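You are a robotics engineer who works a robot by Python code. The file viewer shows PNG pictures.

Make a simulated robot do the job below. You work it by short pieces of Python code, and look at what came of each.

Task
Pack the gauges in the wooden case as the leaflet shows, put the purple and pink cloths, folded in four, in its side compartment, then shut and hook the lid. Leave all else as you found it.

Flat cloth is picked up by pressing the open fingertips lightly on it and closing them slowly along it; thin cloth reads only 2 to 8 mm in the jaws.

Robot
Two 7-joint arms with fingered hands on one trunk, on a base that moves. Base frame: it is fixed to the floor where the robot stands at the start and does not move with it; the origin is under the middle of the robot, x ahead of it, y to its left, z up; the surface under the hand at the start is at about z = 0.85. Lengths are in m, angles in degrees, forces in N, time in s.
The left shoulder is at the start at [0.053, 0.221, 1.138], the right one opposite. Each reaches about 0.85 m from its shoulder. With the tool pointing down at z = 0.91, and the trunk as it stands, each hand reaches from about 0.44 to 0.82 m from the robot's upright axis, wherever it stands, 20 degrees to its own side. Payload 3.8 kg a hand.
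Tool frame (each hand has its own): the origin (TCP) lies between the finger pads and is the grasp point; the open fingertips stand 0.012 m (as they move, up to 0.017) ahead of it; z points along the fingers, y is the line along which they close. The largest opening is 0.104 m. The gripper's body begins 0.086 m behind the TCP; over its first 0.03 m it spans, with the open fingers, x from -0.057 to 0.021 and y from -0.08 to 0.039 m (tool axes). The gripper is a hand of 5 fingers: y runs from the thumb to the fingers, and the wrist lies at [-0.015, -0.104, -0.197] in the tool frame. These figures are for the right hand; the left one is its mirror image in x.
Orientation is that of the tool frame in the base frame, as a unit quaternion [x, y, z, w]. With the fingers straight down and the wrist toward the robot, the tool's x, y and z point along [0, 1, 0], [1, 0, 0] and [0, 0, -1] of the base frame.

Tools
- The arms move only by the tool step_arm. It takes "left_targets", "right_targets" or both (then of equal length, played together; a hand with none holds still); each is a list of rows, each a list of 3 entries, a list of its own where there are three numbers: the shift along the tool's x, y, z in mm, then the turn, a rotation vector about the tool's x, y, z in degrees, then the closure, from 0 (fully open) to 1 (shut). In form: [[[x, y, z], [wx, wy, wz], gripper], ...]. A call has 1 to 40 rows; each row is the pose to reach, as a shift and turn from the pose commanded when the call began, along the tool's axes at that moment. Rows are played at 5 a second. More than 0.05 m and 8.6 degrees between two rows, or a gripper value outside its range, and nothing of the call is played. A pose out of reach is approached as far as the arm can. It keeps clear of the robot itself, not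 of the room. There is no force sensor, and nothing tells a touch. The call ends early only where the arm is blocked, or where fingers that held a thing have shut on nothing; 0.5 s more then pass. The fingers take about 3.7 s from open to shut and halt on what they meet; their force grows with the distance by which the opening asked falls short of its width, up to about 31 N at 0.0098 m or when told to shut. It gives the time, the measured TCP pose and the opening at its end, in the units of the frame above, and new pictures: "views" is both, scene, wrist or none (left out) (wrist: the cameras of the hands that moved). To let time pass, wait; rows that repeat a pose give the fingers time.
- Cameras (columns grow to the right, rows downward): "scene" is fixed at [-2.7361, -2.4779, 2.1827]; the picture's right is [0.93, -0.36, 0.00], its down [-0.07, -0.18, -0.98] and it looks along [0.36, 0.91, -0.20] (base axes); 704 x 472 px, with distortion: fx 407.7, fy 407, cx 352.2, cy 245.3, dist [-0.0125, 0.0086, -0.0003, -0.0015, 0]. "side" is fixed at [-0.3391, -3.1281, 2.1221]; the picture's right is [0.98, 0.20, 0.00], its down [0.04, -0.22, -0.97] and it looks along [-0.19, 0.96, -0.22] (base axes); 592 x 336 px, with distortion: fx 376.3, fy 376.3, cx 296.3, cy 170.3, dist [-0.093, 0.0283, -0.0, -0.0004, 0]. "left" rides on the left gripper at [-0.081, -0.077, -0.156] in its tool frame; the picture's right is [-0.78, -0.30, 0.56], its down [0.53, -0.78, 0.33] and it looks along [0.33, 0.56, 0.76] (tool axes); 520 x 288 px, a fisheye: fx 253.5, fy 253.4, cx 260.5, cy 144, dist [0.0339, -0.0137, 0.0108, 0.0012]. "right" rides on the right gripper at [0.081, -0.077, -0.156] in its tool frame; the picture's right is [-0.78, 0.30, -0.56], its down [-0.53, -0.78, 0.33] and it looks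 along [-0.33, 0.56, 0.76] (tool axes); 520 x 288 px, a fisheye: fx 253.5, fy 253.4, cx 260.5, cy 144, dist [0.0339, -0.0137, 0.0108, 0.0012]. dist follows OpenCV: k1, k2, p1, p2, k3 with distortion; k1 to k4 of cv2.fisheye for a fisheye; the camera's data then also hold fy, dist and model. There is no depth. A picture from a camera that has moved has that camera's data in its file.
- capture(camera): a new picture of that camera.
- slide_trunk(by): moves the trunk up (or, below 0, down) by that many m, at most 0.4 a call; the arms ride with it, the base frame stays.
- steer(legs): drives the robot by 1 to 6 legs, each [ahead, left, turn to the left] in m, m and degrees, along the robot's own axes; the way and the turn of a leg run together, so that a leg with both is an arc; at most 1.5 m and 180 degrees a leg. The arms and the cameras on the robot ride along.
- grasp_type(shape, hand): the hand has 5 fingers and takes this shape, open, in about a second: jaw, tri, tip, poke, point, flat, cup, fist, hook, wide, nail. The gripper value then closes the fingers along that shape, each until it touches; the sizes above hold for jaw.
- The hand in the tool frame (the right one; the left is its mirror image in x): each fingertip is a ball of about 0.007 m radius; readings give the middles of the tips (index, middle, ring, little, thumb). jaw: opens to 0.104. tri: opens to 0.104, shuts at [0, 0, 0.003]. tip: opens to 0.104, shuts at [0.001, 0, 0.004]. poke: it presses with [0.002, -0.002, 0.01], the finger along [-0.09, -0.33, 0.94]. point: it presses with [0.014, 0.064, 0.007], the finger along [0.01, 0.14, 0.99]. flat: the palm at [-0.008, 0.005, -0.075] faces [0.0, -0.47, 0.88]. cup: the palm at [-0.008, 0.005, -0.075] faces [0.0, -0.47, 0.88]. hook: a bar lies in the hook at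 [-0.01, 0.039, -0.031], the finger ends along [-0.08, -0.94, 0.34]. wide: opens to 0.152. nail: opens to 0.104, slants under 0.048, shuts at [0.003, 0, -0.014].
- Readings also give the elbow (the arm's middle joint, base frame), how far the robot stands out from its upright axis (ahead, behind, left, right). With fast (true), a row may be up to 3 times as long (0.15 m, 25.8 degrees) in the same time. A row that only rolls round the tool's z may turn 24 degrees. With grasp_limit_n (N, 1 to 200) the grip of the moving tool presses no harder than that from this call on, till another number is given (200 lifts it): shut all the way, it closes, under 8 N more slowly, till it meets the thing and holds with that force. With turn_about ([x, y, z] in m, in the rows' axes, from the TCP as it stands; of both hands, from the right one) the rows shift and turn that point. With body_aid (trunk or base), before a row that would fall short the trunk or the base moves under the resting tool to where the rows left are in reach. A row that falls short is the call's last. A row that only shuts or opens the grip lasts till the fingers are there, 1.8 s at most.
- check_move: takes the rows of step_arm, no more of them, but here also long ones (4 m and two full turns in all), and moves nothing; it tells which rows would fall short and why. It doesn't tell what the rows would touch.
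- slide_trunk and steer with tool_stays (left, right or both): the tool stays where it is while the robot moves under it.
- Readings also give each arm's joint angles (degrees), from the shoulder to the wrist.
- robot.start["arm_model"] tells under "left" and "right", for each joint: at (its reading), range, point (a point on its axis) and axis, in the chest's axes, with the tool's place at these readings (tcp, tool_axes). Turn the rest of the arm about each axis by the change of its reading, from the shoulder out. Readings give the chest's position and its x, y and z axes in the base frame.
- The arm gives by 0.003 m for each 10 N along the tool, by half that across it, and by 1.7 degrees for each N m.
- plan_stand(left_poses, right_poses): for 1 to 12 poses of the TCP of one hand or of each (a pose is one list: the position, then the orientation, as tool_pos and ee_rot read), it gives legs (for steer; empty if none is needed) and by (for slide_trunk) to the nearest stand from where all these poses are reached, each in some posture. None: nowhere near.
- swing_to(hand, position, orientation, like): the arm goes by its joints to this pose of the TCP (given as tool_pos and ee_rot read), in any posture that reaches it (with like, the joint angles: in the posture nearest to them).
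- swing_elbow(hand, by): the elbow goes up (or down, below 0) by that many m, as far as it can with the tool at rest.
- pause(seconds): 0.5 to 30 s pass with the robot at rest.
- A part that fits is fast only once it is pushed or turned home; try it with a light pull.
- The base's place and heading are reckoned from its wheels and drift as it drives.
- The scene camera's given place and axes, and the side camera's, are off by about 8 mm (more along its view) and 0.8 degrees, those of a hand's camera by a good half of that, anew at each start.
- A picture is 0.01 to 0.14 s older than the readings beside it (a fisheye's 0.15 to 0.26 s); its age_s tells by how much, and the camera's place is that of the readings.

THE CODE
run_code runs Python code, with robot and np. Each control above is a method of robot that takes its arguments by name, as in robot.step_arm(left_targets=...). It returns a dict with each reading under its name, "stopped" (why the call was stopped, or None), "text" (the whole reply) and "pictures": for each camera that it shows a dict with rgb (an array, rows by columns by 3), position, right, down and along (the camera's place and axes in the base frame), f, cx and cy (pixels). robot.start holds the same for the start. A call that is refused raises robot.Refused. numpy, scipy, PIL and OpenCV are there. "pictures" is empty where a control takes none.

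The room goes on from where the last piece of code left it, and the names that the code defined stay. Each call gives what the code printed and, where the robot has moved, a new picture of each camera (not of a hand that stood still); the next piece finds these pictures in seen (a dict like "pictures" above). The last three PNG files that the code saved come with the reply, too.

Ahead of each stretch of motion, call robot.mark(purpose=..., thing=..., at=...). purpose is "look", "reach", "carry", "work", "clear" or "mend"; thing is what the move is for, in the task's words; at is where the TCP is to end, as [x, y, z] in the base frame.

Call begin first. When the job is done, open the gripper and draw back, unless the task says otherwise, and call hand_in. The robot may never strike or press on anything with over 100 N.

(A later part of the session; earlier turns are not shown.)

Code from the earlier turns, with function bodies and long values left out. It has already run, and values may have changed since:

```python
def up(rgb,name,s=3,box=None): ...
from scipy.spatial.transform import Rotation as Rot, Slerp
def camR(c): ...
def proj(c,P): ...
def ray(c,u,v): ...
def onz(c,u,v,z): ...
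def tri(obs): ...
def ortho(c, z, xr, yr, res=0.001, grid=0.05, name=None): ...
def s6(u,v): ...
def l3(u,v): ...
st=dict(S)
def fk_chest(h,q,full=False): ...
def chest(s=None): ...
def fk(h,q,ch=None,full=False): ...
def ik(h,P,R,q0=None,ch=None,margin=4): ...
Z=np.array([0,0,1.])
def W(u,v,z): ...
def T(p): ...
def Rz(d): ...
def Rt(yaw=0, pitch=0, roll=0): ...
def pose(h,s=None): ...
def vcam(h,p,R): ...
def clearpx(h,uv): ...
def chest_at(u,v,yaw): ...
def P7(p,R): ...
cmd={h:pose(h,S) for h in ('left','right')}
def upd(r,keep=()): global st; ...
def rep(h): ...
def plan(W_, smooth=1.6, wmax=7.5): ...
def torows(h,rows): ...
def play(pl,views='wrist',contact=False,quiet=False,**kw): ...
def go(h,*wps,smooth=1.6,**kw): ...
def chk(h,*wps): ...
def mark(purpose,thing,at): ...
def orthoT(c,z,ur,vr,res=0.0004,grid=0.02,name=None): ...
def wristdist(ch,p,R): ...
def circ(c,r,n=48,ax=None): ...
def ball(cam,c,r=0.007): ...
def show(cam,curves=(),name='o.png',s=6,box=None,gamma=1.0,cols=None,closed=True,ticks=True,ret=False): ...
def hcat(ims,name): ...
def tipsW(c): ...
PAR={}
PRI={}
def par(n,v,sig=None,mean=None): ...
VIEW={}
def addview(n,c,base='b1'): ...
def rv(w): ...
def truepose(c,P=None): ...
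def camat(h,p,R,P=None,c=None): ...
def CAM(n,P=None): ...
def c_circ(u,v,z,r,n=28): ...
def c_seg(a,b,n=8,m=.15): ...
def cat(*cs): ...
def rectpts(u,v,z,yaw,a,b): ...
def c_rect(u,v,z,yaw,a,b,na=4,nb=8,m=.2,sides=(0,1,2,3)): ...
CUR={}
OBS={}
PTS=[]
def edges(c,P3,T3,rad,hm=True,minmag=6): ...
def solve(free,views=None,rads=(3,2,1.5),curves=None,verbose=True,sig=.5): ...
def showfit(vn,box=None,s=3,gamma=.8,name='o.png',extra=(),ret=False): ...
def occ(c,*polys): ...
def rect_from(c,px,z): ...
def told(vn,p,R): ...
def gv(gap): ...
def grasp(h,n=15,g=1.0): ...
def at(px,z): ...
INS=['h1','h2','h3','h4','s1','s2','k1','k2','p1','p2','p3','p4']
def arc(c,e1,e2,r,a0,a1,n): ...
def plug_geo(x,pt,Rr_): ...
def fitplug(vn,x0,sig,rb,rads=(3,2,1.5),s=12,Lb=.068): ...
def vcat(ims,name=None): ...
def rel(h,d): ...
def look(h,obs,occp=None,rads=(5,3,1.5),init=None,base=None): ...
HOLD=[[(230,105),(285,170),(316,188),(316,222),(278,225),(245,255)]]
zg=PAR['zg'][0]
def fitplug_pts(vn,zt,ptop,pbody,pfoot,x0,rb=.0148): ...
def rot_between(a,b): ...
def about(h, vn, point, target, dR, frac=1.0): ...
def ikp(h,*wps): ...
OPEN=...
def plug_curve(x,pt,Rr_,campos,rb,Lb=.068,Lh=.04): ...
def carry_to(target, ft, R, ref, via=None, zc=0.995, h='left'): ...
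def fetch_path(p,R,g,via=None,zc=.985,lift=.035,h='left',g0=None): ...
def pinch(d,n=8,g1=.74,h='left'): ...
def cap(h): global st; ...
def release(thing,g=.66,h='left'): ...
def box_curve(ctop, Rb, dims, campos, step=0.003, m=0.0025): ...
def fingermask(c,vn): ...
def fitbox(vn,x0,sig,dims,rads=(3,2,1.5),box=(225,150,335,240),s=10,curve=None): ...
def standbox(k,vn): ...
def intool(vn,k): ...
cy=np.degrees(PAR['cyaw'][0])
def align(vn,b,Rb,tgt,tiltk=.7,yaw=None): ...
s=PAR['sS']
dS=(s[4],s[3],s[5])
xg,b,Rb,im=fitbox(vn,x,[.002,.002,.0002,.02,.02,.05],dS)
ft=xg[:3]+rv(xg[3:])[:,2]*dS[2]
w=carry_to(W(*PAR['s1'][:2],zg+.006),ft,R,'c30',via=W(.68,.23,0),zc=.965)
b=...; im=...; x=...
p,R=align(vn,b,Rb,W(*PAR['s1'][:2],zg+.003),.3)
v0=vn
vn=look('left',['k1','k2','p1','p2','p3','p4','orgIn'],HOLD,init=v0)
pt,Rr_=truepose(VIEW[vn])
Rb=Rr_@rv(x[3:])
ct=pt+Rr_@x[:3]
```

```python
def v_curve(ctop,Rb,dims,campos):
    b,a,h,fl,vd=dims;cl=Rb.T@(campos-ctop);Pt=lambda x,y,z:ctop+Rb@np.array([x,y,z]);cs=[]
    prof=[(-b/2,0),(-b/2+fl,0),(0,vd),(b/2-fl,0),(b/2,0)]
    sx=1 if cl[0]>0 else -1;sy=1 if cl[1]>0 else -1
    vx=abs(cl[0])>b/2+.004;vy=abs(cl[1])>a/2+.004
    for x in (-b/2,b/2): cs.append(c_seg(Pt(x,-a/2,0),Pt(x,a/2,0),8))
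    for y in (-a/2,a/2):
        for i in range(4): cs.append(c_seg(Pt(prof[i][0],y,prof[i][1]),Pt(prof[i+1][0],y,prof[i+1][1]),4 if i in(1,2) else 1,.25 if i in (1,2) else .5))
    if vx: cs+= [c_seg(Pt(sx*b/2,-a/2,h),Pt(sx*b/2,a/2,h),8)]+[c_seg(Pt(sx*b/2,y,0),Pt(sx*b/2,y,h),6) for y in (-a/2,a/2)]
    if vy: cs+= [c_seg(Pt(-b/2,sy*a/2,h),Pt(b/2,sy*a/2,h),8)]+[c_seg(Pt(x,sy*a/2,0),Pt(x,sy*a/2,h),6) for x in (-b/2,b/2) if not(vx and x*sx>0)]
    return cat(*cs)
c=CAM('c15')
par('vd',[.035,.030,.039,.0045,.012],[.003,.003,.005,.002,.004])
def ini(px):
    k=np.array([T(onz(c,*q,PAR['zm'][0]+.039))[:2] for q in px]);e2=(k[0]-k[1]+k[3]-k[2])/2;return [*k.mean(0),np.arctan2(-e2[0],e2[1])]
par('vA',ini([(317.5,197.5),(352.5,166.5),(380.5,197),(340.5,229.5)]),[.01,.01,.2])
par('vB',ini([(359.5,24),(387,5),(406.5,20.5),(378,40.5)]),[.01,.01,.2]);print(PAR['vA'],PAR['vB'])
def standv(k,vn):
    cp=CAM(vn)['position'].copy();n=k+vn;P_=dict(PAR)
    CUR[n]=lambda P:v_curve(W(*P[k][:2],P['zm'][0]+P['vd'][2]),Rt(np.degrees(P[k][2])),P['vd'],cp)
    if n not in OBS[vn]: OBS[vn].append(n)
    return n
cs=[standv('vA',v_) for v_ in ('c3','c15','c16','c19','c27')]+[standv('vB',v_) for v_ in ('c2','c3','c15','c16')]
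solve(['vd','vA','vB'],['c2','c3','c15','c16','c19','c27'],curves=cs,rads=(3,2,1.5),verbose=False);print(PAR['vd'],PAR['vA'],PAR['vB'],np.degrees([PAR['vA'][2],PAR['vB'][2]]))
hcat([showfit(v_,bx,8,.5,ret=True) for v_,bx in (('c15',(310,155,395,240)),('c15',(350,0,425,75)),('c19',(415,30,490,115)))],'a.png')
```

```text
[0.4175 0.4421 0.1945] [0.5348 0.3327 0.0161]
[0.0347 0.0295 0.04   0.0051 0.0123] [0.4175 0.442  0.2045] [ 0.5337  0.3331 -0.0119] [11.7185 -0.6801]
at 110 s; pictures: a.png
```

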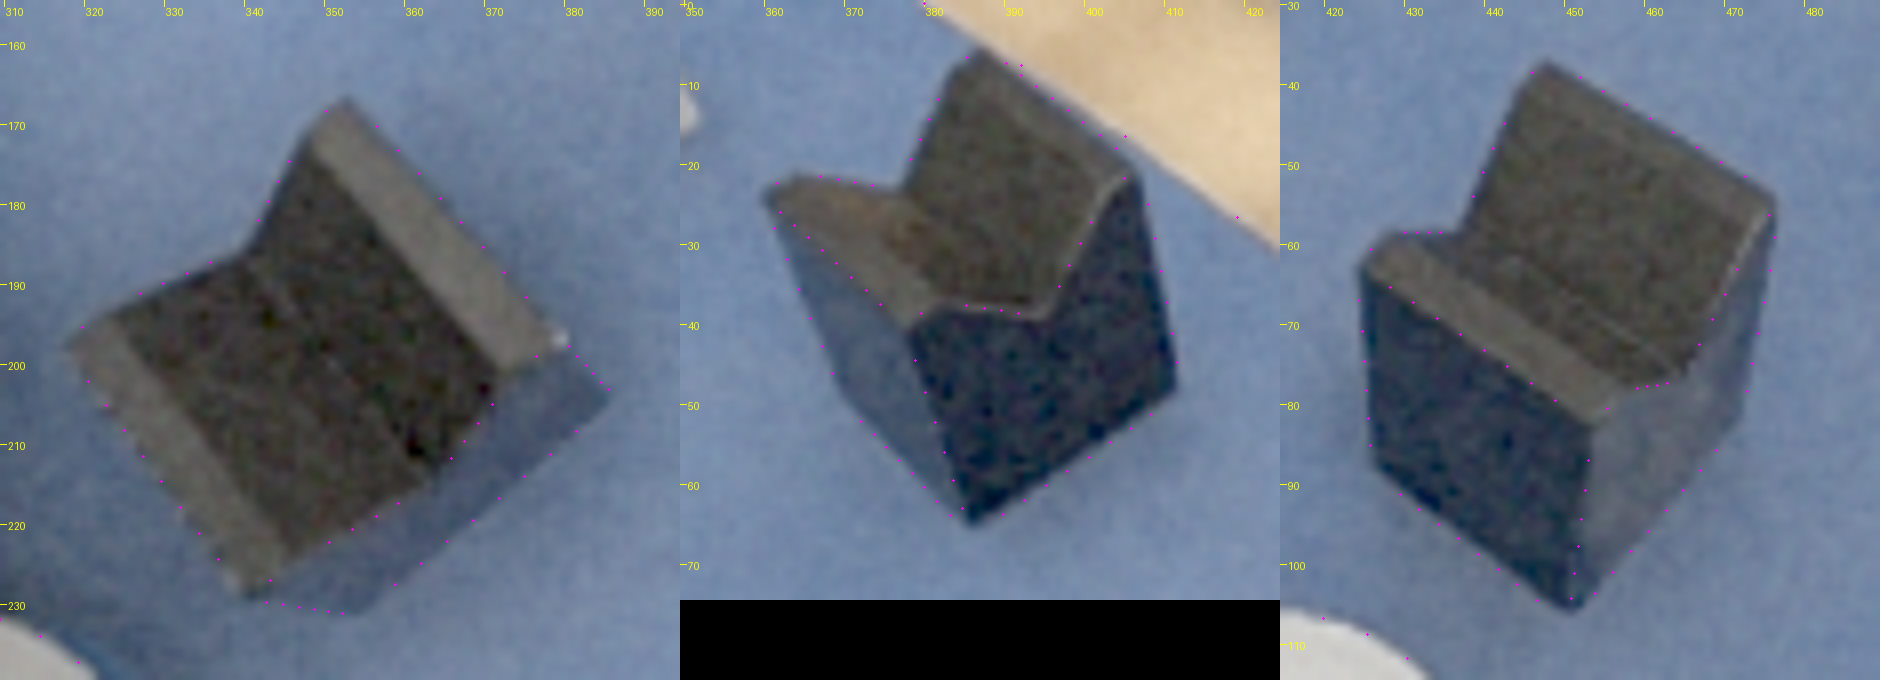

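```python
release('short slip gauge',.7)
def vtarget(k):
    s=PAR[k];R=Rt(np.degrees(s[2]));return W(*s[:2],PAR['zm'][0]+.0265)+R@np.array([.0005,.001,0]),R
p,R=vtarget('vB');p0=cmd['left'][0]
w=[(p0+Z*.035,None,None,.02),(W(.71,.17,.95),None,.6),(p+Z*.07+W(.01,-.015,0),R,.52),(p+Z*.035,R,.52,.03),(p,R,.52,.015)]
if ikp('left',*w)<1:
    mark('reach','V-block',p)
    go('left',*w,contact=True)
    vn=look('left',['mat','r1','r4','p1'],OPEN,rads=(4,2,1.5));print(st['left_fingertips'])
    VIEW[vn]['occ']=fingermask(VIEW[vn],vn);standv('vB',vn)
    solve(['v'+vn],[vn],rads=(3,2,1.5));showfit(vn,(180,0,520,288),4)
    def vintool(vn,k):
        pt,Rr_=truepose(VIEW[vn]);s=PAR[k]
        return np.r_[Rr_.T@(W(*s[:2],PAR['zm'][0]+PAR['vd'][2])-pt),Rot.from_matrix(Rr_.T@Rt(np.degrees(s[2]))).as_rotvec()]
    print(vintool(vn,'vB'))
```

```text
rows 14 worst 0.0 q [ 101.  113. -104.  129.   58.  -51.   41.]
left T [0.5335 0.3335 0.8786] yaw,pitch,roll [-0.3 -0.1  0.2] gap 0.0482 q [101.1, 112.8, -104.4, 129.5, 57.4, -51.5, 42.0] t 115.2
   err mm [-1.2 -0.1  0.8] rows 14
c36 11 mad px 0.06 pose err mm/deg [1.3 0.1 1.3] [-0.02 -0.03 -0.03]
[[0.0004, 0.0323, 0.0036], [0.008, -0.0031, -0.0464], [0.0247, -0.0074, -0.0558], [0.0365, -0.0078, -0.0621], [0.0002, -0.0334, 0.0037]]
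c36 49 mad px 0.34 pose err mm/deg [ 2.2 -0.8  0.2] [ 0.02 -0.04  0.06]
[ 0.0004 -0.002  -0.0125 -0.0017 -0.0045  0.0069]
at 115 s; pictures: scene, left, side, o.png
```

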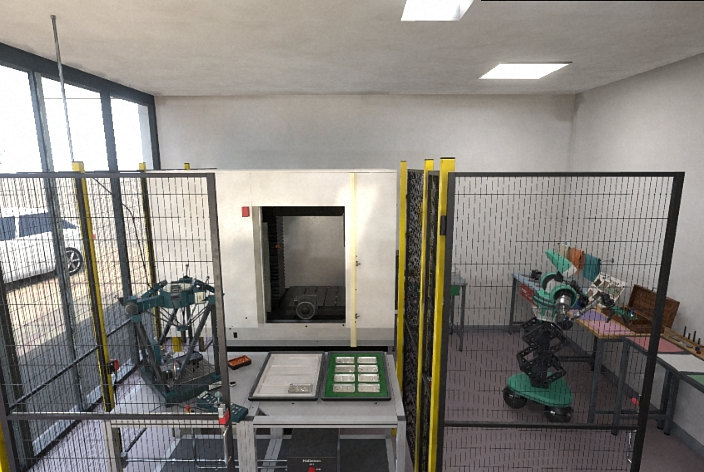

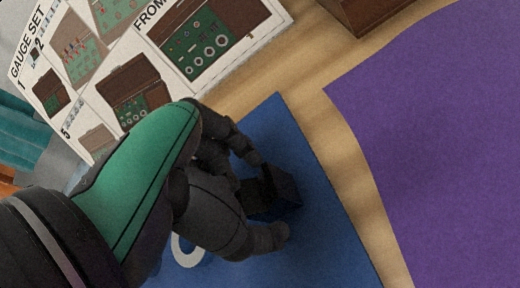

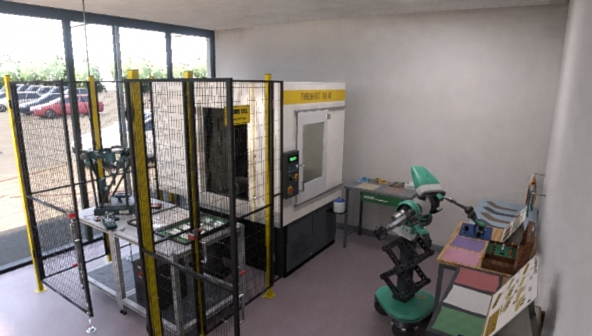

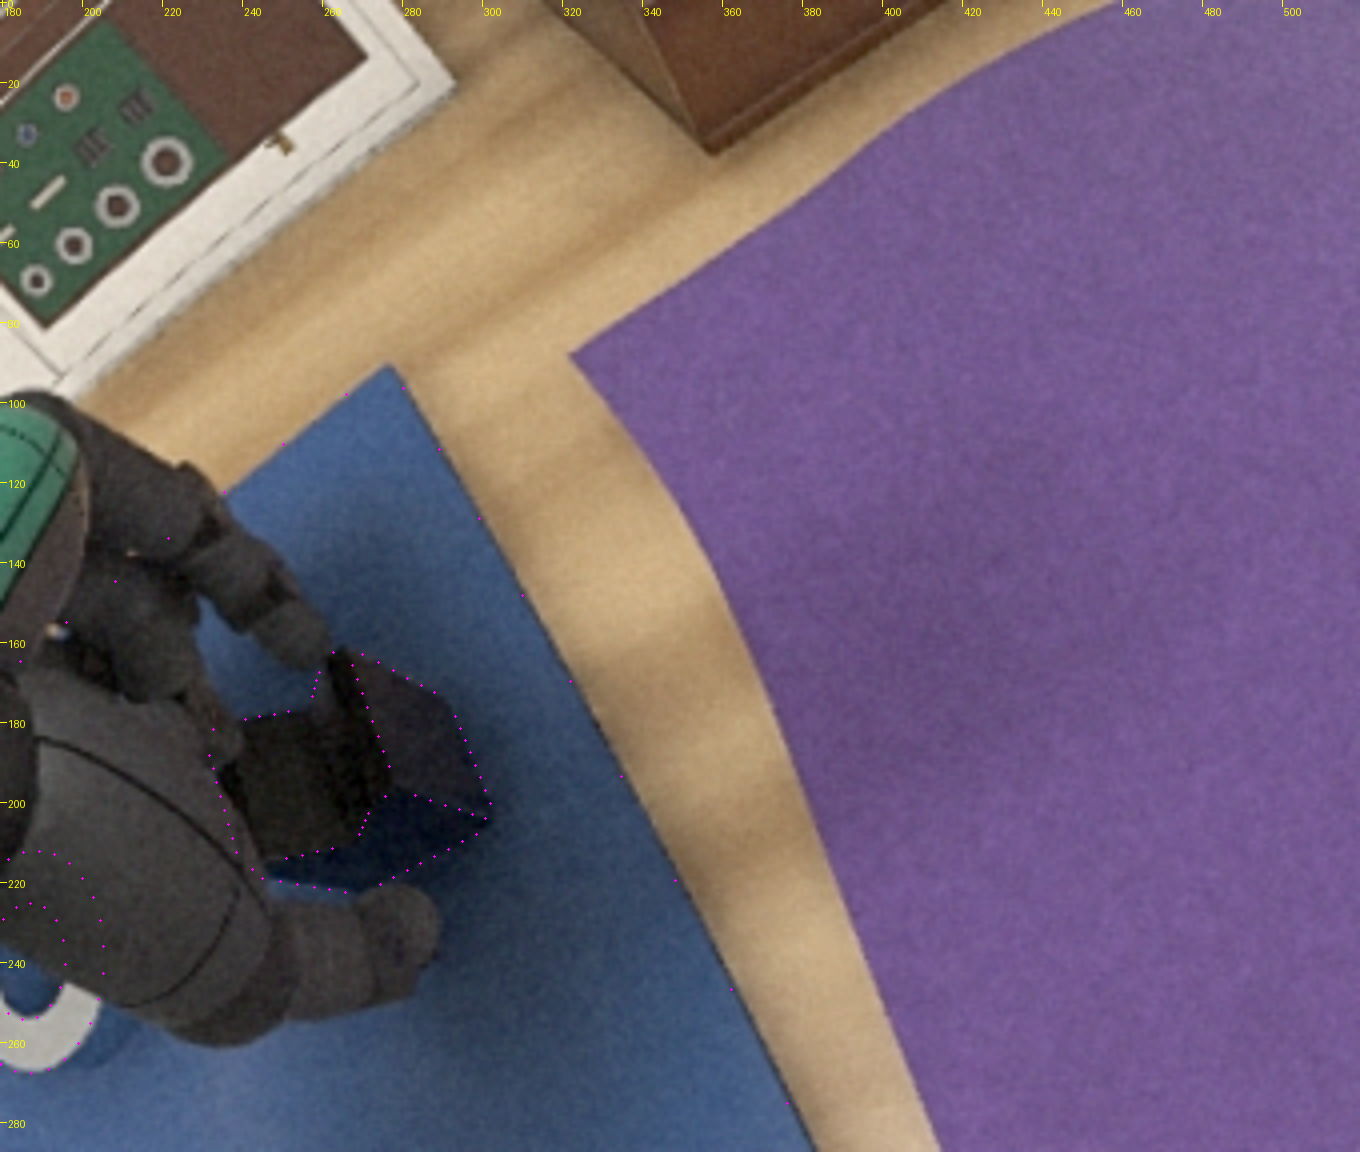

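```python
x=vintool(vn,'vB')
pinch([x[0],x[1]+.0007,.0008],n=16,g1=.6)
v0=vn;vn=look('left',['mat','r4'],OPEN,init=v0,rads=(3,1.5));x=vintool(vn,'vB');print(x)
dV=tuple(PAR['vd'])
xg,b,Rb,im=fitbox(vn,x,[.002,.002,.001,.01,.01,.05],dV,curve=v_curve);im.point(lambda t:min(255,t*2)).save('g.png')
```

```text
left T [0.5322 0.3343 0.8778] yaw,pitch,roll [-0.2 -0.1  0.2] gap 0.0254 q [101.0, 113.1, -104.5, 129.7, 57.2, -51.4, 42.0] t 117.3
   err mm [-1.2  0.3  0.8] rows 2
[[-0.001, 0.0197, 0.004], [0.0076, -0.0033, -0.0515], [0.0254, -0.0067, -0.0598], [0.0355, -0.0076, -0.0658], [0.0008, -0.0194, 0.0035]]
c37 11 mad px 0.08 pose err mm/deg [ 0.4 -0.3  0.3] [ 0.    0.01 -0.1 ]
[-0.0009  0.001  -0.0132 -0.0023 -0.0039  0.0068]
c37 top in tool mm [  0.5392   0.2125 -13.5325] rot deg [ 0.2323 -0.4595  1.2165] foot [0.5326 0.3344 0.8516] down [-0.0065 -0.004  -1.    ] yaw -1.51
at 117 s; pictures: scene, left, side, g.png
```

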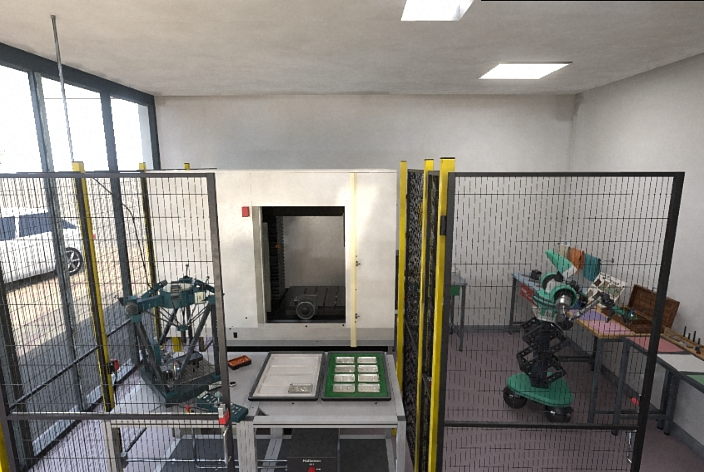

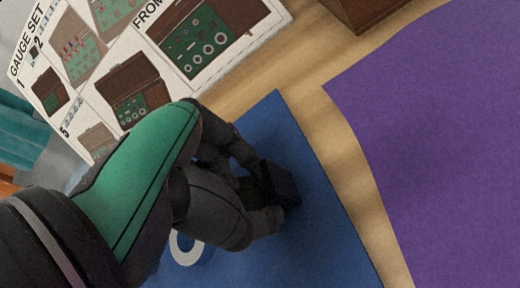

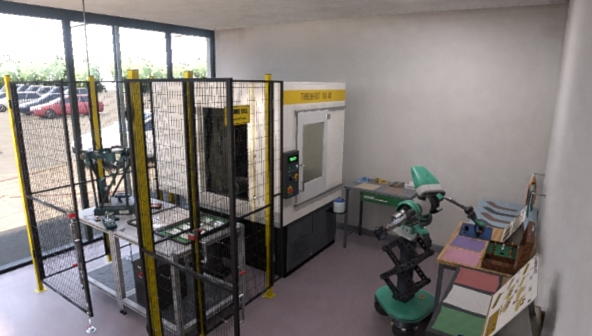

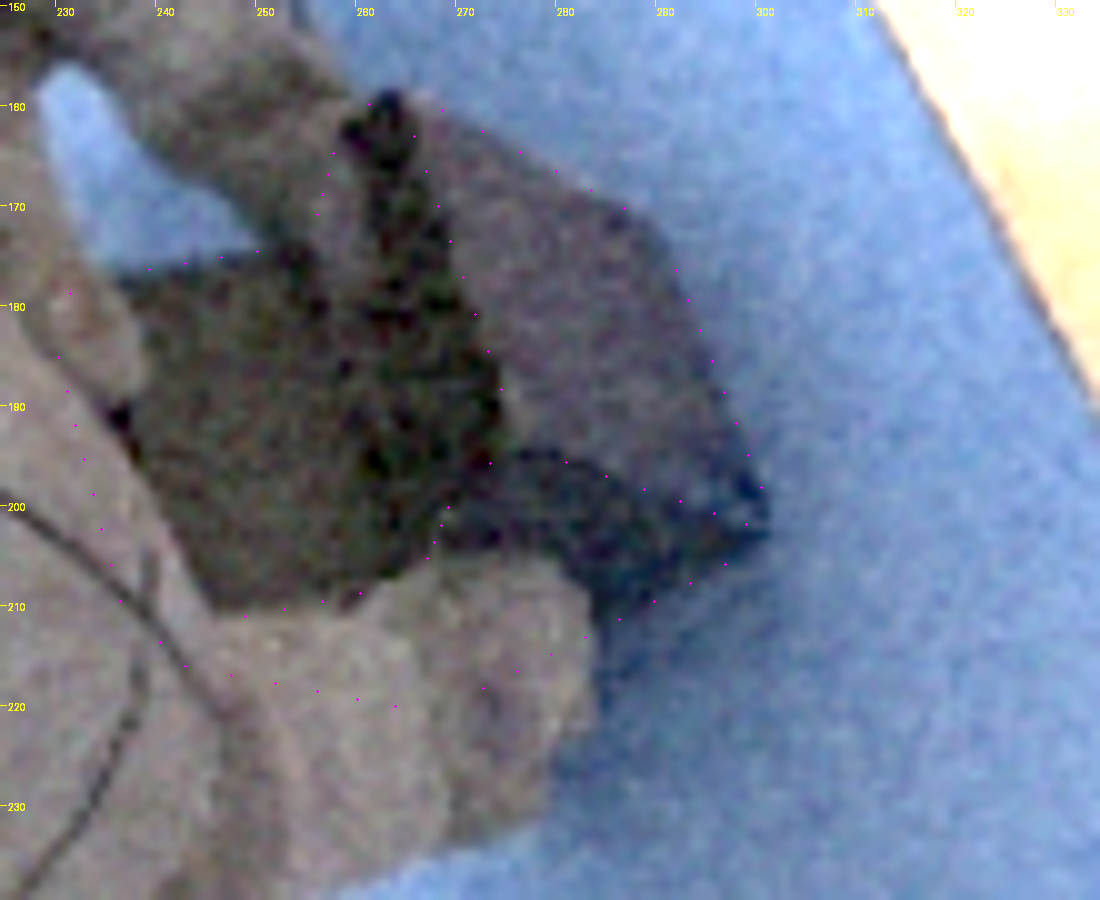

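```python
R=Rt(cy)@rv(xg[3:]*[.5,.5,.8]).T;ft=xg[:3]+rv(xg[3:])[:,2]*dV[2]
w=carry_to(W(*PAR['k2'][:2],zg+.007),ft,R,'c30',via=W(.65,.12,0),zc=.958)
if ikp('left',*w)<1:
    mark('carry','V-block',w[-1][0]-Z*.022)
    go('left',*w,contact=True)
    vn=look('left',['k1','p2','p3','p4'],HOLD,init='c30');print(st['left_fingertips'])
    x,b,Rb,im=fitbox(vn,xg,[.002,.002,.0005,.03,.05,.05],dV,curve=v_curve)
    print('offset',T(W(*PAR['k2'][:2],zg)-b)*1000)
    hcat([im.point(lambda t:min(255,t*1.7)),show(CAM(vn),[np.array(rectpts(*PAR['k2'][:2],zg,PAR['cyaw'][0],*PAR['k2'][2:]))],s=10,box=(255,150,335,240),gamma=.5,ret=True)],'g.png')
    showfit(vn,None,3,.7,name='h.png')
```

```text
rows 20 worst 0.0 q [ 98.  24. -96.  69.  57. -68.  68.]
left T [ 0.7421 -0.055   0.905 ] yaw,pitch,roll [ 0.2 -0.   0.6] gap 0.0245 q [98.4, 24.5, -96.5, 69.2, 57.8, -67.4, 68.3] t 121.7
   err mm [ 0.7  0.7 -1.6] rows 20
[[-0.001, 0.0197, 0.004], [0.0075, -0.0018, -0.0576], [0.025, -0.0032, -0.0655], [0.0371, -0.0045, -0.0698], [-0.0017, -0.0192, 0.0032]]
c38 top in tool mm [  0.3128   0.5561 -13.5629] rot deg [ 0.5844 -2.506   0.1466] foot [ 0.7422 -0.0562  0.8786] down [-0.0105 -0.0338 -0.9994] yaw 0.07
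offset [ 0.4992  0.7145 -4.8224]
at 122 s; pictures: scene, left, side, g.png, h.png
```

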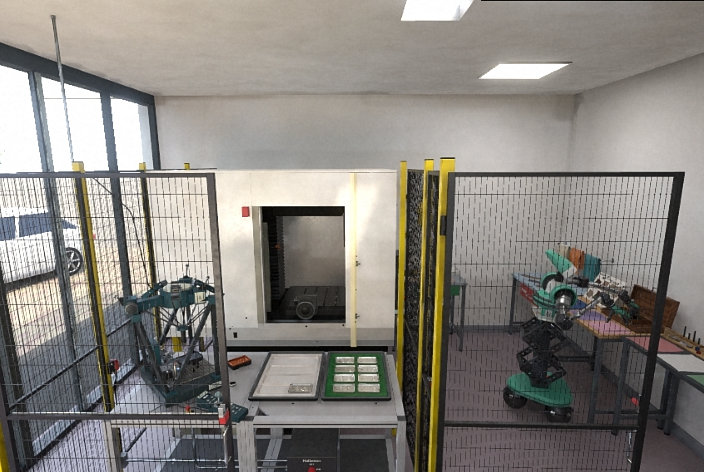

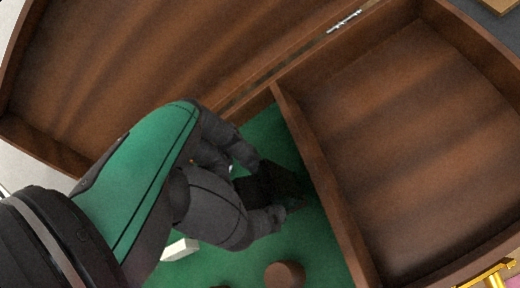

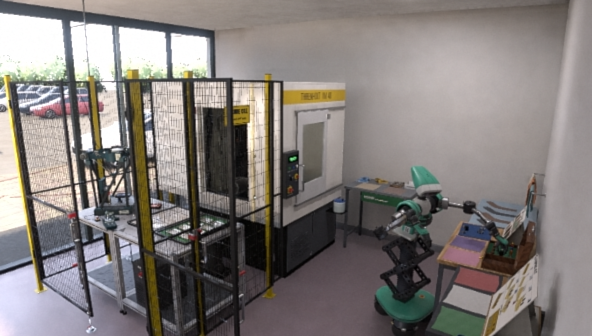

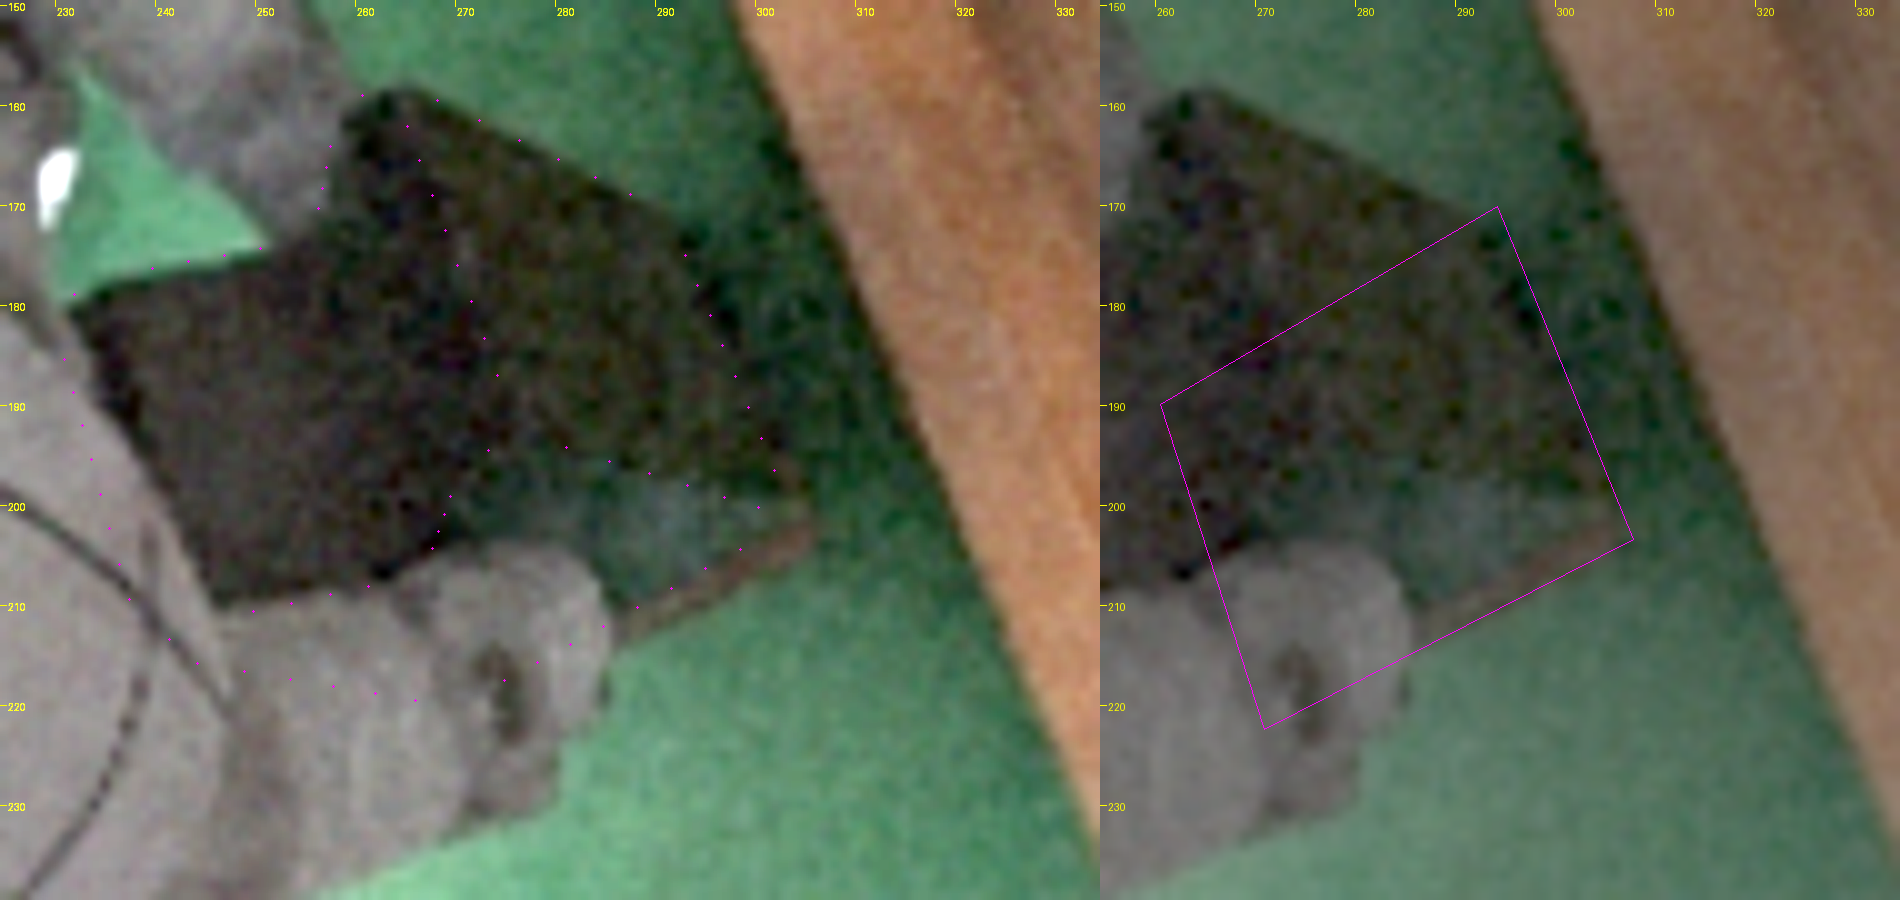

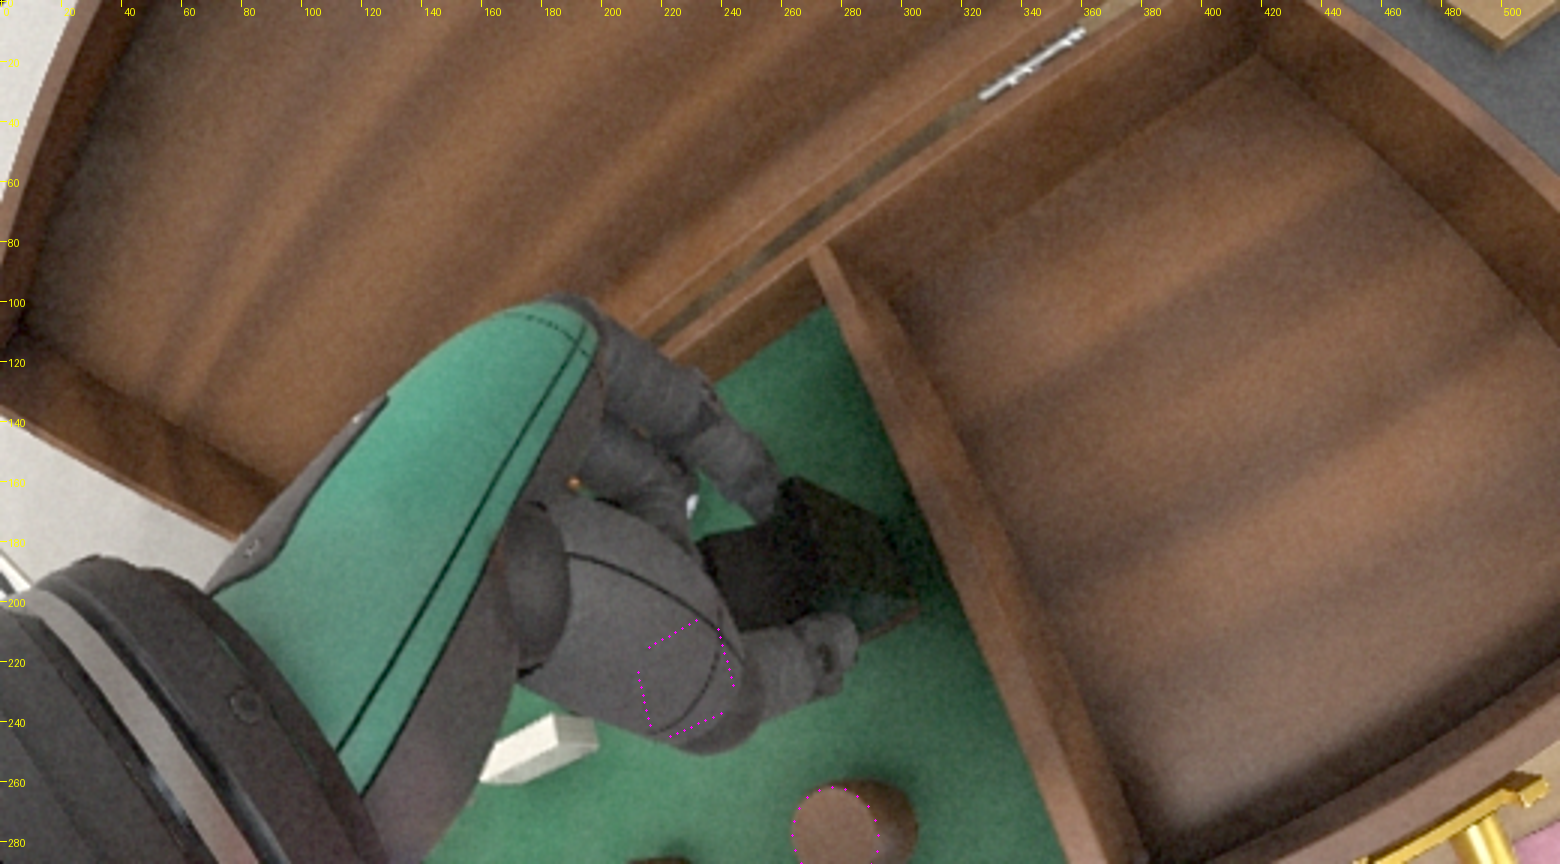

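```python
# case: uf, ub, vl, vr (outer, at v=0 / u=0.74), top z, wall, divider v, divider thickness, divider top z
par('case',[.637,.847,.193,-.275,.897,.008,-.096,.006,.893],[.01,.01,.01,.01,.006,.003,.01,.002,.008])
def CP(P,u,v,z):
    a=P['cyaw'][0];du=u-.74
    return W(.74+du*np.cos(a)-v*np.sin(a),du*np.sin(a)+v*np.cos(a),z)
def cseg(fn,n=14): return lambda P:c_seg(*[CP(P,*q) for q in fn(*P['case'],P['zg'][0])],n,.06)
CUR['gB']=cseg(lambda uf,ub,vl,vr,zt,w,vd,wd,zd,g:[(ub-w,vd+wd/2,g),(ub-w,vl-w,g)])
CUR['wBi']=cseg(lambda uf,ub,vl,vr,zt,w,vd,wd,zd,g:[(ub-w,vr+w,zt),(ub-w,vl-w,zt)],24)
CUR['dL']=cseg(lambda uf,ub,vl,vr,zt,w,vd,wd,zd,g:[(uf+w,vd+wd/2,zd),(ub-w,vd+wd/2,zd)])
CUR['dR']=cseg(lambda uf,ub,vl,vr,zt,w,vd,wd,zd,g:[(uf+w,vd-wd/2,zd),(ub-w,vd-wd/2,zd)])
CUR['wFi']=cseg(lambda uf,ub,vl,vr,zt,w,vd,wd,zd,g:[(uf+w,vr+w,zt),(uf+w,vl-w,zt)],24)
CUR['wFo']=cseg(lambda uf,ub,vl,vr,zt,w,vd,wd,zd,g:[(uf,vr,zt),(uf,vl,zt)],24)
CUR['wRi']=cseg(lambda uf,ub,vl,vr,zt,w,vd,wd,zd,g:[(uf+w,vr+w,zt),(ub-w,vr+w,zt)])
CUR['wRo']=cseg(lambda uf,ub,vl,vr,zt,w,vd,wd,zd,g:[(uf,vr,zt),(ub,vr,zt)])
CUR['wLi']=cseg(lambda uf,ub,vl,vr,zt,w,vd,wd,zd,g:[(uf+w,vl-w,zt),(ub-w,vl-w,zt)])
CUR['wLo']=cseg(lambda uf,ub,vl,vr,zt,w,vd,wd,zd,g:[(uf,vl,zt),(ub,vl,zt)])
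WALL=['gB','wBi','dL','dR','wFi','wFo','wRi','wRo','wLi','wLo']
CV=['c7','c8','c9','c12','c13','c14','c17','c18','c21','c29','c30','c31','c34']
for v_ in CV: OBS[v_]=[o for o in OBS[v_] if o not in WALL]+WALL
OBS['L']=[o for o in OBS['L'] if o not in WALL]+WALL
solve(['case'],CV+['L'],curves=WALL,rads=(5,3,2),verbose=False);print(PAR['case'])
solve(['case','zg','cyaw','hp','orgIn']+INS+['v'+v_ for v_ in CV],CV+['L'],rads=(2,1.5),verbose=False)
for k in ['case','zg','cyaw','hp','orgIn']+INS: print(k,PAR[k])
zg=PAR['zg'][0];cy=np.degrees(PAR['cyaw'][0])
CUR['@p4']=CUR['p4'];CUR['@k2']=lambda P:c_seg(*rectpts(*P['k2'][:2],P['zg'][0],P['cyaw'][0],*P['k2'][2:])[2:4],6,.1)
CUR['@k2']=lambda P:(lambda k:c_seg(k[2],k[2]*.45+k[3]*.55,6,.1))(rectpts(*P['k2'][:2],P['zg'][0],P['cyaw'][0],*P['k2'][2:]))
OBS['c38']=WALL+['@p4','@k2'];solve(['vc38'],['c38'],rads=(3,2,1.5))
x,b,Rb,im=fitbox('c38',x,[.002,.002,.0005,.03,.05,.05],dV,curve=v_curve);print('offset',T(W(*PAR['k2'][:2],zg)-b)*1000)
showfit('c38',None,3,.7,name='h.png');showfit('c14',None,3,.7,name='a.png')
```

```text
[ 0.6361  0.8491  0.1902 -0.2732  0.8971  0.0087 -0.0964  0.0076  0.8973]
case [ 0.6362  0.8492  0.1904 -0.2733  0.8964  0.0086 -0.0963  0.0076  0.8968]
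zg [0.873]
cyaw [-0.0141]
hp [0.0201]
orgIn [ 0.8042 -0.006   0.9203]
h1 [0.8074 0.159  0.0087]
h2 [0.8065 0.1089 0.0108]
h3 [0.8056 0.0548 0.0133]
h4 [ 0.8047 -0.0053  0.0158]
s1 [0.7442 0.155  0.0142 0.0321]
s2 [0.7431 0.0827 0.0144 0.0524]
k1 [0.7439 0.0107 0.0324 0.0374]
k2 [ 0.743  -0.0554  0.0325  0.0375]
p1 [0.6812 0.1643 0.0053]
p2 [0.6803 0.1028 0.007 ]
p3 [0.6793 0.0358 0.0096]
p4 [ 0.6782 -0.0374  0.0121]
c38 75 mad px 0.19 pose err mm/deg [-0.3 -1.5  1.6] [-0.06 -0.05  0.02]
c38 top in tool mm [  0.361    0.6232 -13.5801] rot deg [ 0.8339 -2.6924  0.161 ] foot [ 0.7419 -0.0578  0.8802] down [-0.0137 -0.0376 -0.9992] yaw 0.07
offset [ 1.0643  2.4655 -7.1736]
at 122 s; pictures: h.png, a.png
```

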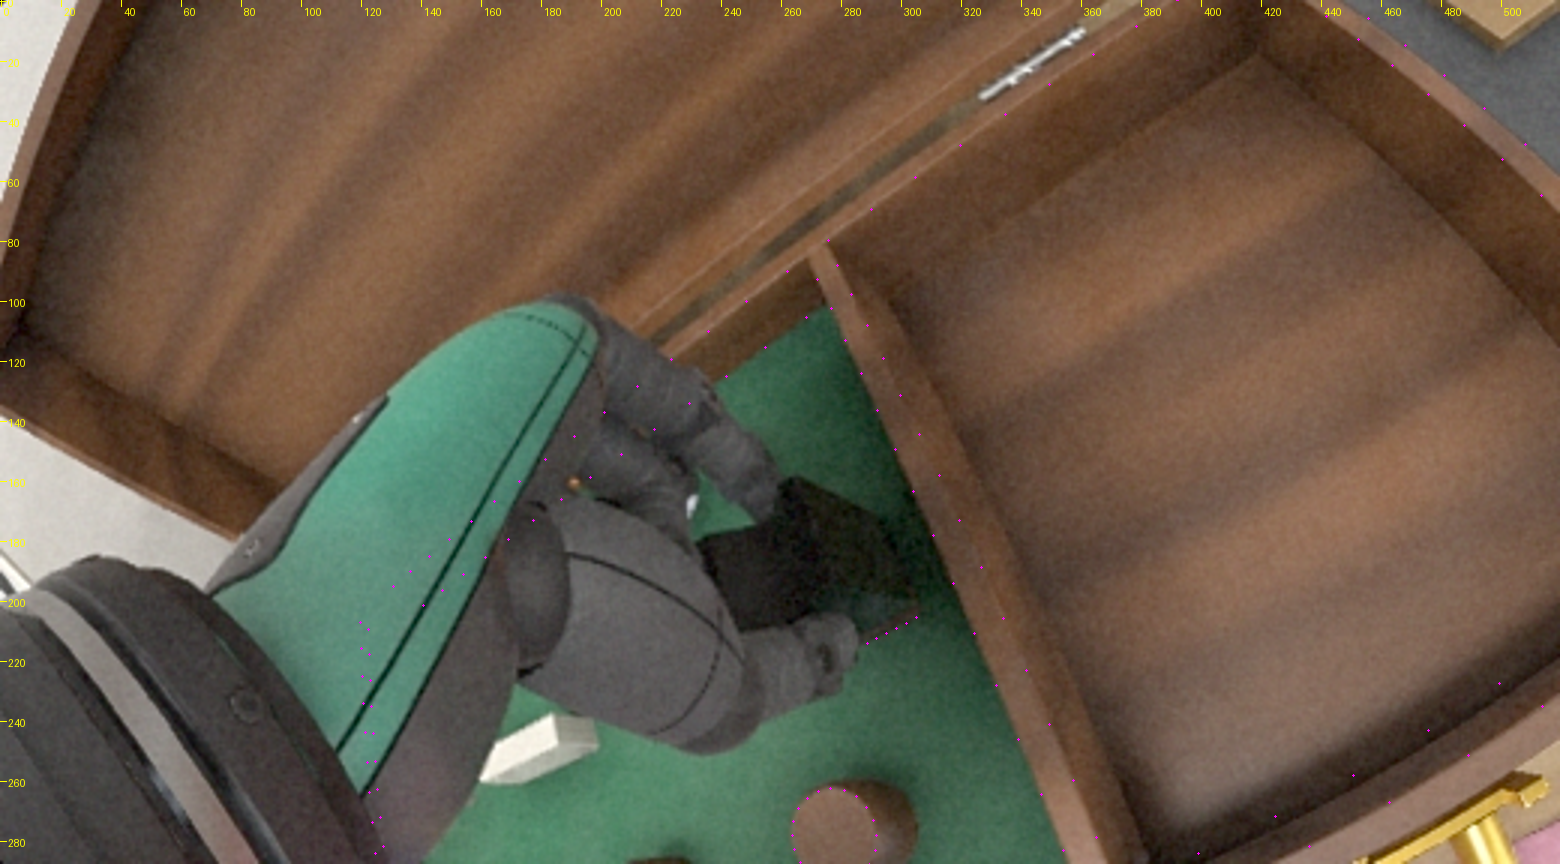

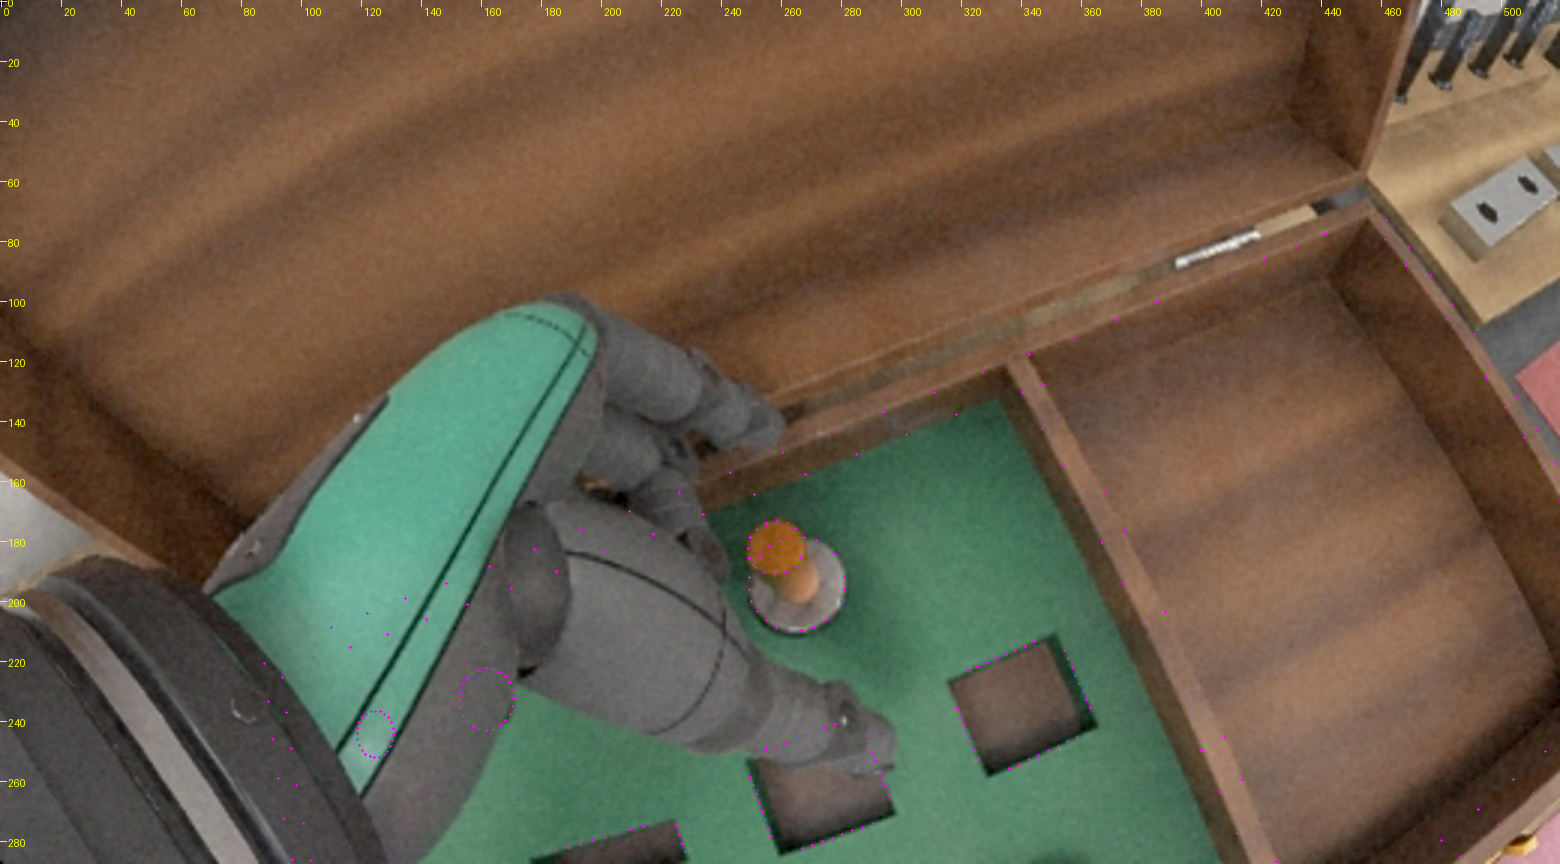

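```python
PAR['case'][0]=.628;PRI['case'][0][0]=.628
OBS['c32']=OBS['c32']+['wFi','wFo','wLi','wLo']
solve(['case'],CV+['L','c38','c32'],curves=WALL,rads=(3,2),verbose=False);print(PAR['case'])
solve(['case','vc38'],CV+['L','c38','c32'],rads=(2,1.5),verbose=False);print(PAR['case'],T(PAR['vc38'][:3]))
x,b,Rb,im=fitbox('c38',x,[.002,.002,.0005,.03,.05,.05],dV,curve=v_curve);print('offset',T(W(*PAR['k2'][:2],zg)-b)*1000)
showfit('c38',(220,100,520,288),5,.6,name='h.png',extra=[np.array(rectpts(*PAR['k2'][:2],zg,PAR['cyaw'][0],*PAR['k2'][2:]))])
```

```text
[ 0.6286  0.8482  0.1905 -0.2726  0.8965  0.0076 -0.0963  0.0077  0.8967]
[ 0.6286  0.8482  0.1905 -0.2726  0.8964  0.0075 -0.0963  0.0077  0.8968] [-0.0003 -0.0015  0.0016]
c38 top in tool mm [  0.3531   0.6734 -13.5984] rot deg [ 0.913  -2.5443  0.1238] foot [ 0.7418 -0.0577  0.8802] down [-0.015  -0.0361 -0.9992] yaw 0.07
offset [ 1.1261  2.314  -7.2006]
at 122 s; pictures: h.png
```

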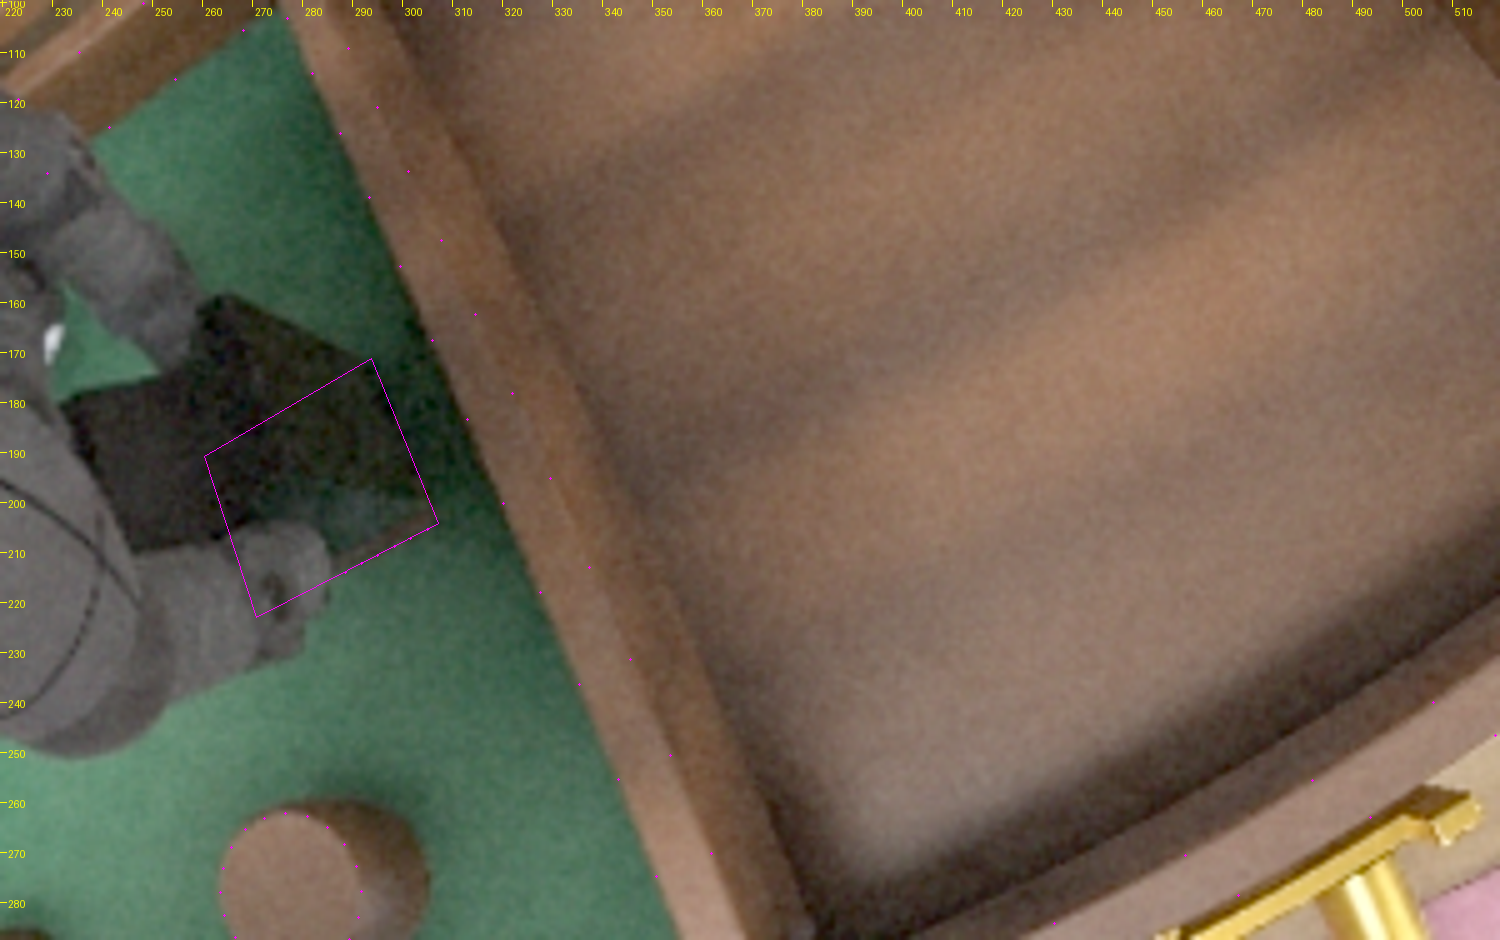

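```python
go('left',(*align('c38',b,Rb,W(*PAR['k2'][:2],zg+.0035),.8),None,.003),contact=True)
vn=look('left',WALL+['@p4','@k2'],HOLD,init='c38',rads=(3,2,1.5));print(st['left_fingertips'])
x,b,Rb,im=fitbox(vn,[*x[:2],xg[2],*x[3:]],[.002,.002,.0005,.03,.05,.05],dV,curve=v_curve)
print('offset',T(W(*PAR['k2'][:2],zg)-b)*1000)
hcat([im.point(lambda t:min(255,t*1.7)),show(CAM(vn),[np.array(rectpts(*PAR['k2'][:2],zg,PAR['cyaw'][0],*PAR['k2'][2:]))],s=10,box=(255,150,335,240),gamma=.5,ret=True)],'g.png')
```

```text
left T [ 0.7425 -0.0537  0.9024] yaw,pitch,roll [-0.7  0.8  1.8] gap 0.0245 q [98.3, 24.3, -97.1, 69.5, 56.7, -67.3, 67.8] t 122.6
   err mm [ 0.3  0.5 -0.5] rows 3
c39 69 mad px 0.14 pose err mm/deg [ 0.1 -1.2 -0.2] [-0.16  0.07  0.23]
[[-0.001, 0.0197, 0.004], [0.0075, -0.0018, -0.0576], [0.025, -0.0032, -0.0655], [0.0371, -0.0045, -0.0698], [-0.0017, -0.0192, 0.0032]]
c39 top in tool mm [ -0.2352   0.4241 -13.4792] rot deg [ 0.4817 -2.2469 -2.6524] foot [ 0.7431 -0.056   0.8756] down [ 0.0064 -0.0109 -0.9999] yaw 2.18
offset [-0.1169  0.6225 -2.5852]
at 123 s; pictures: scene, side, g.png
```

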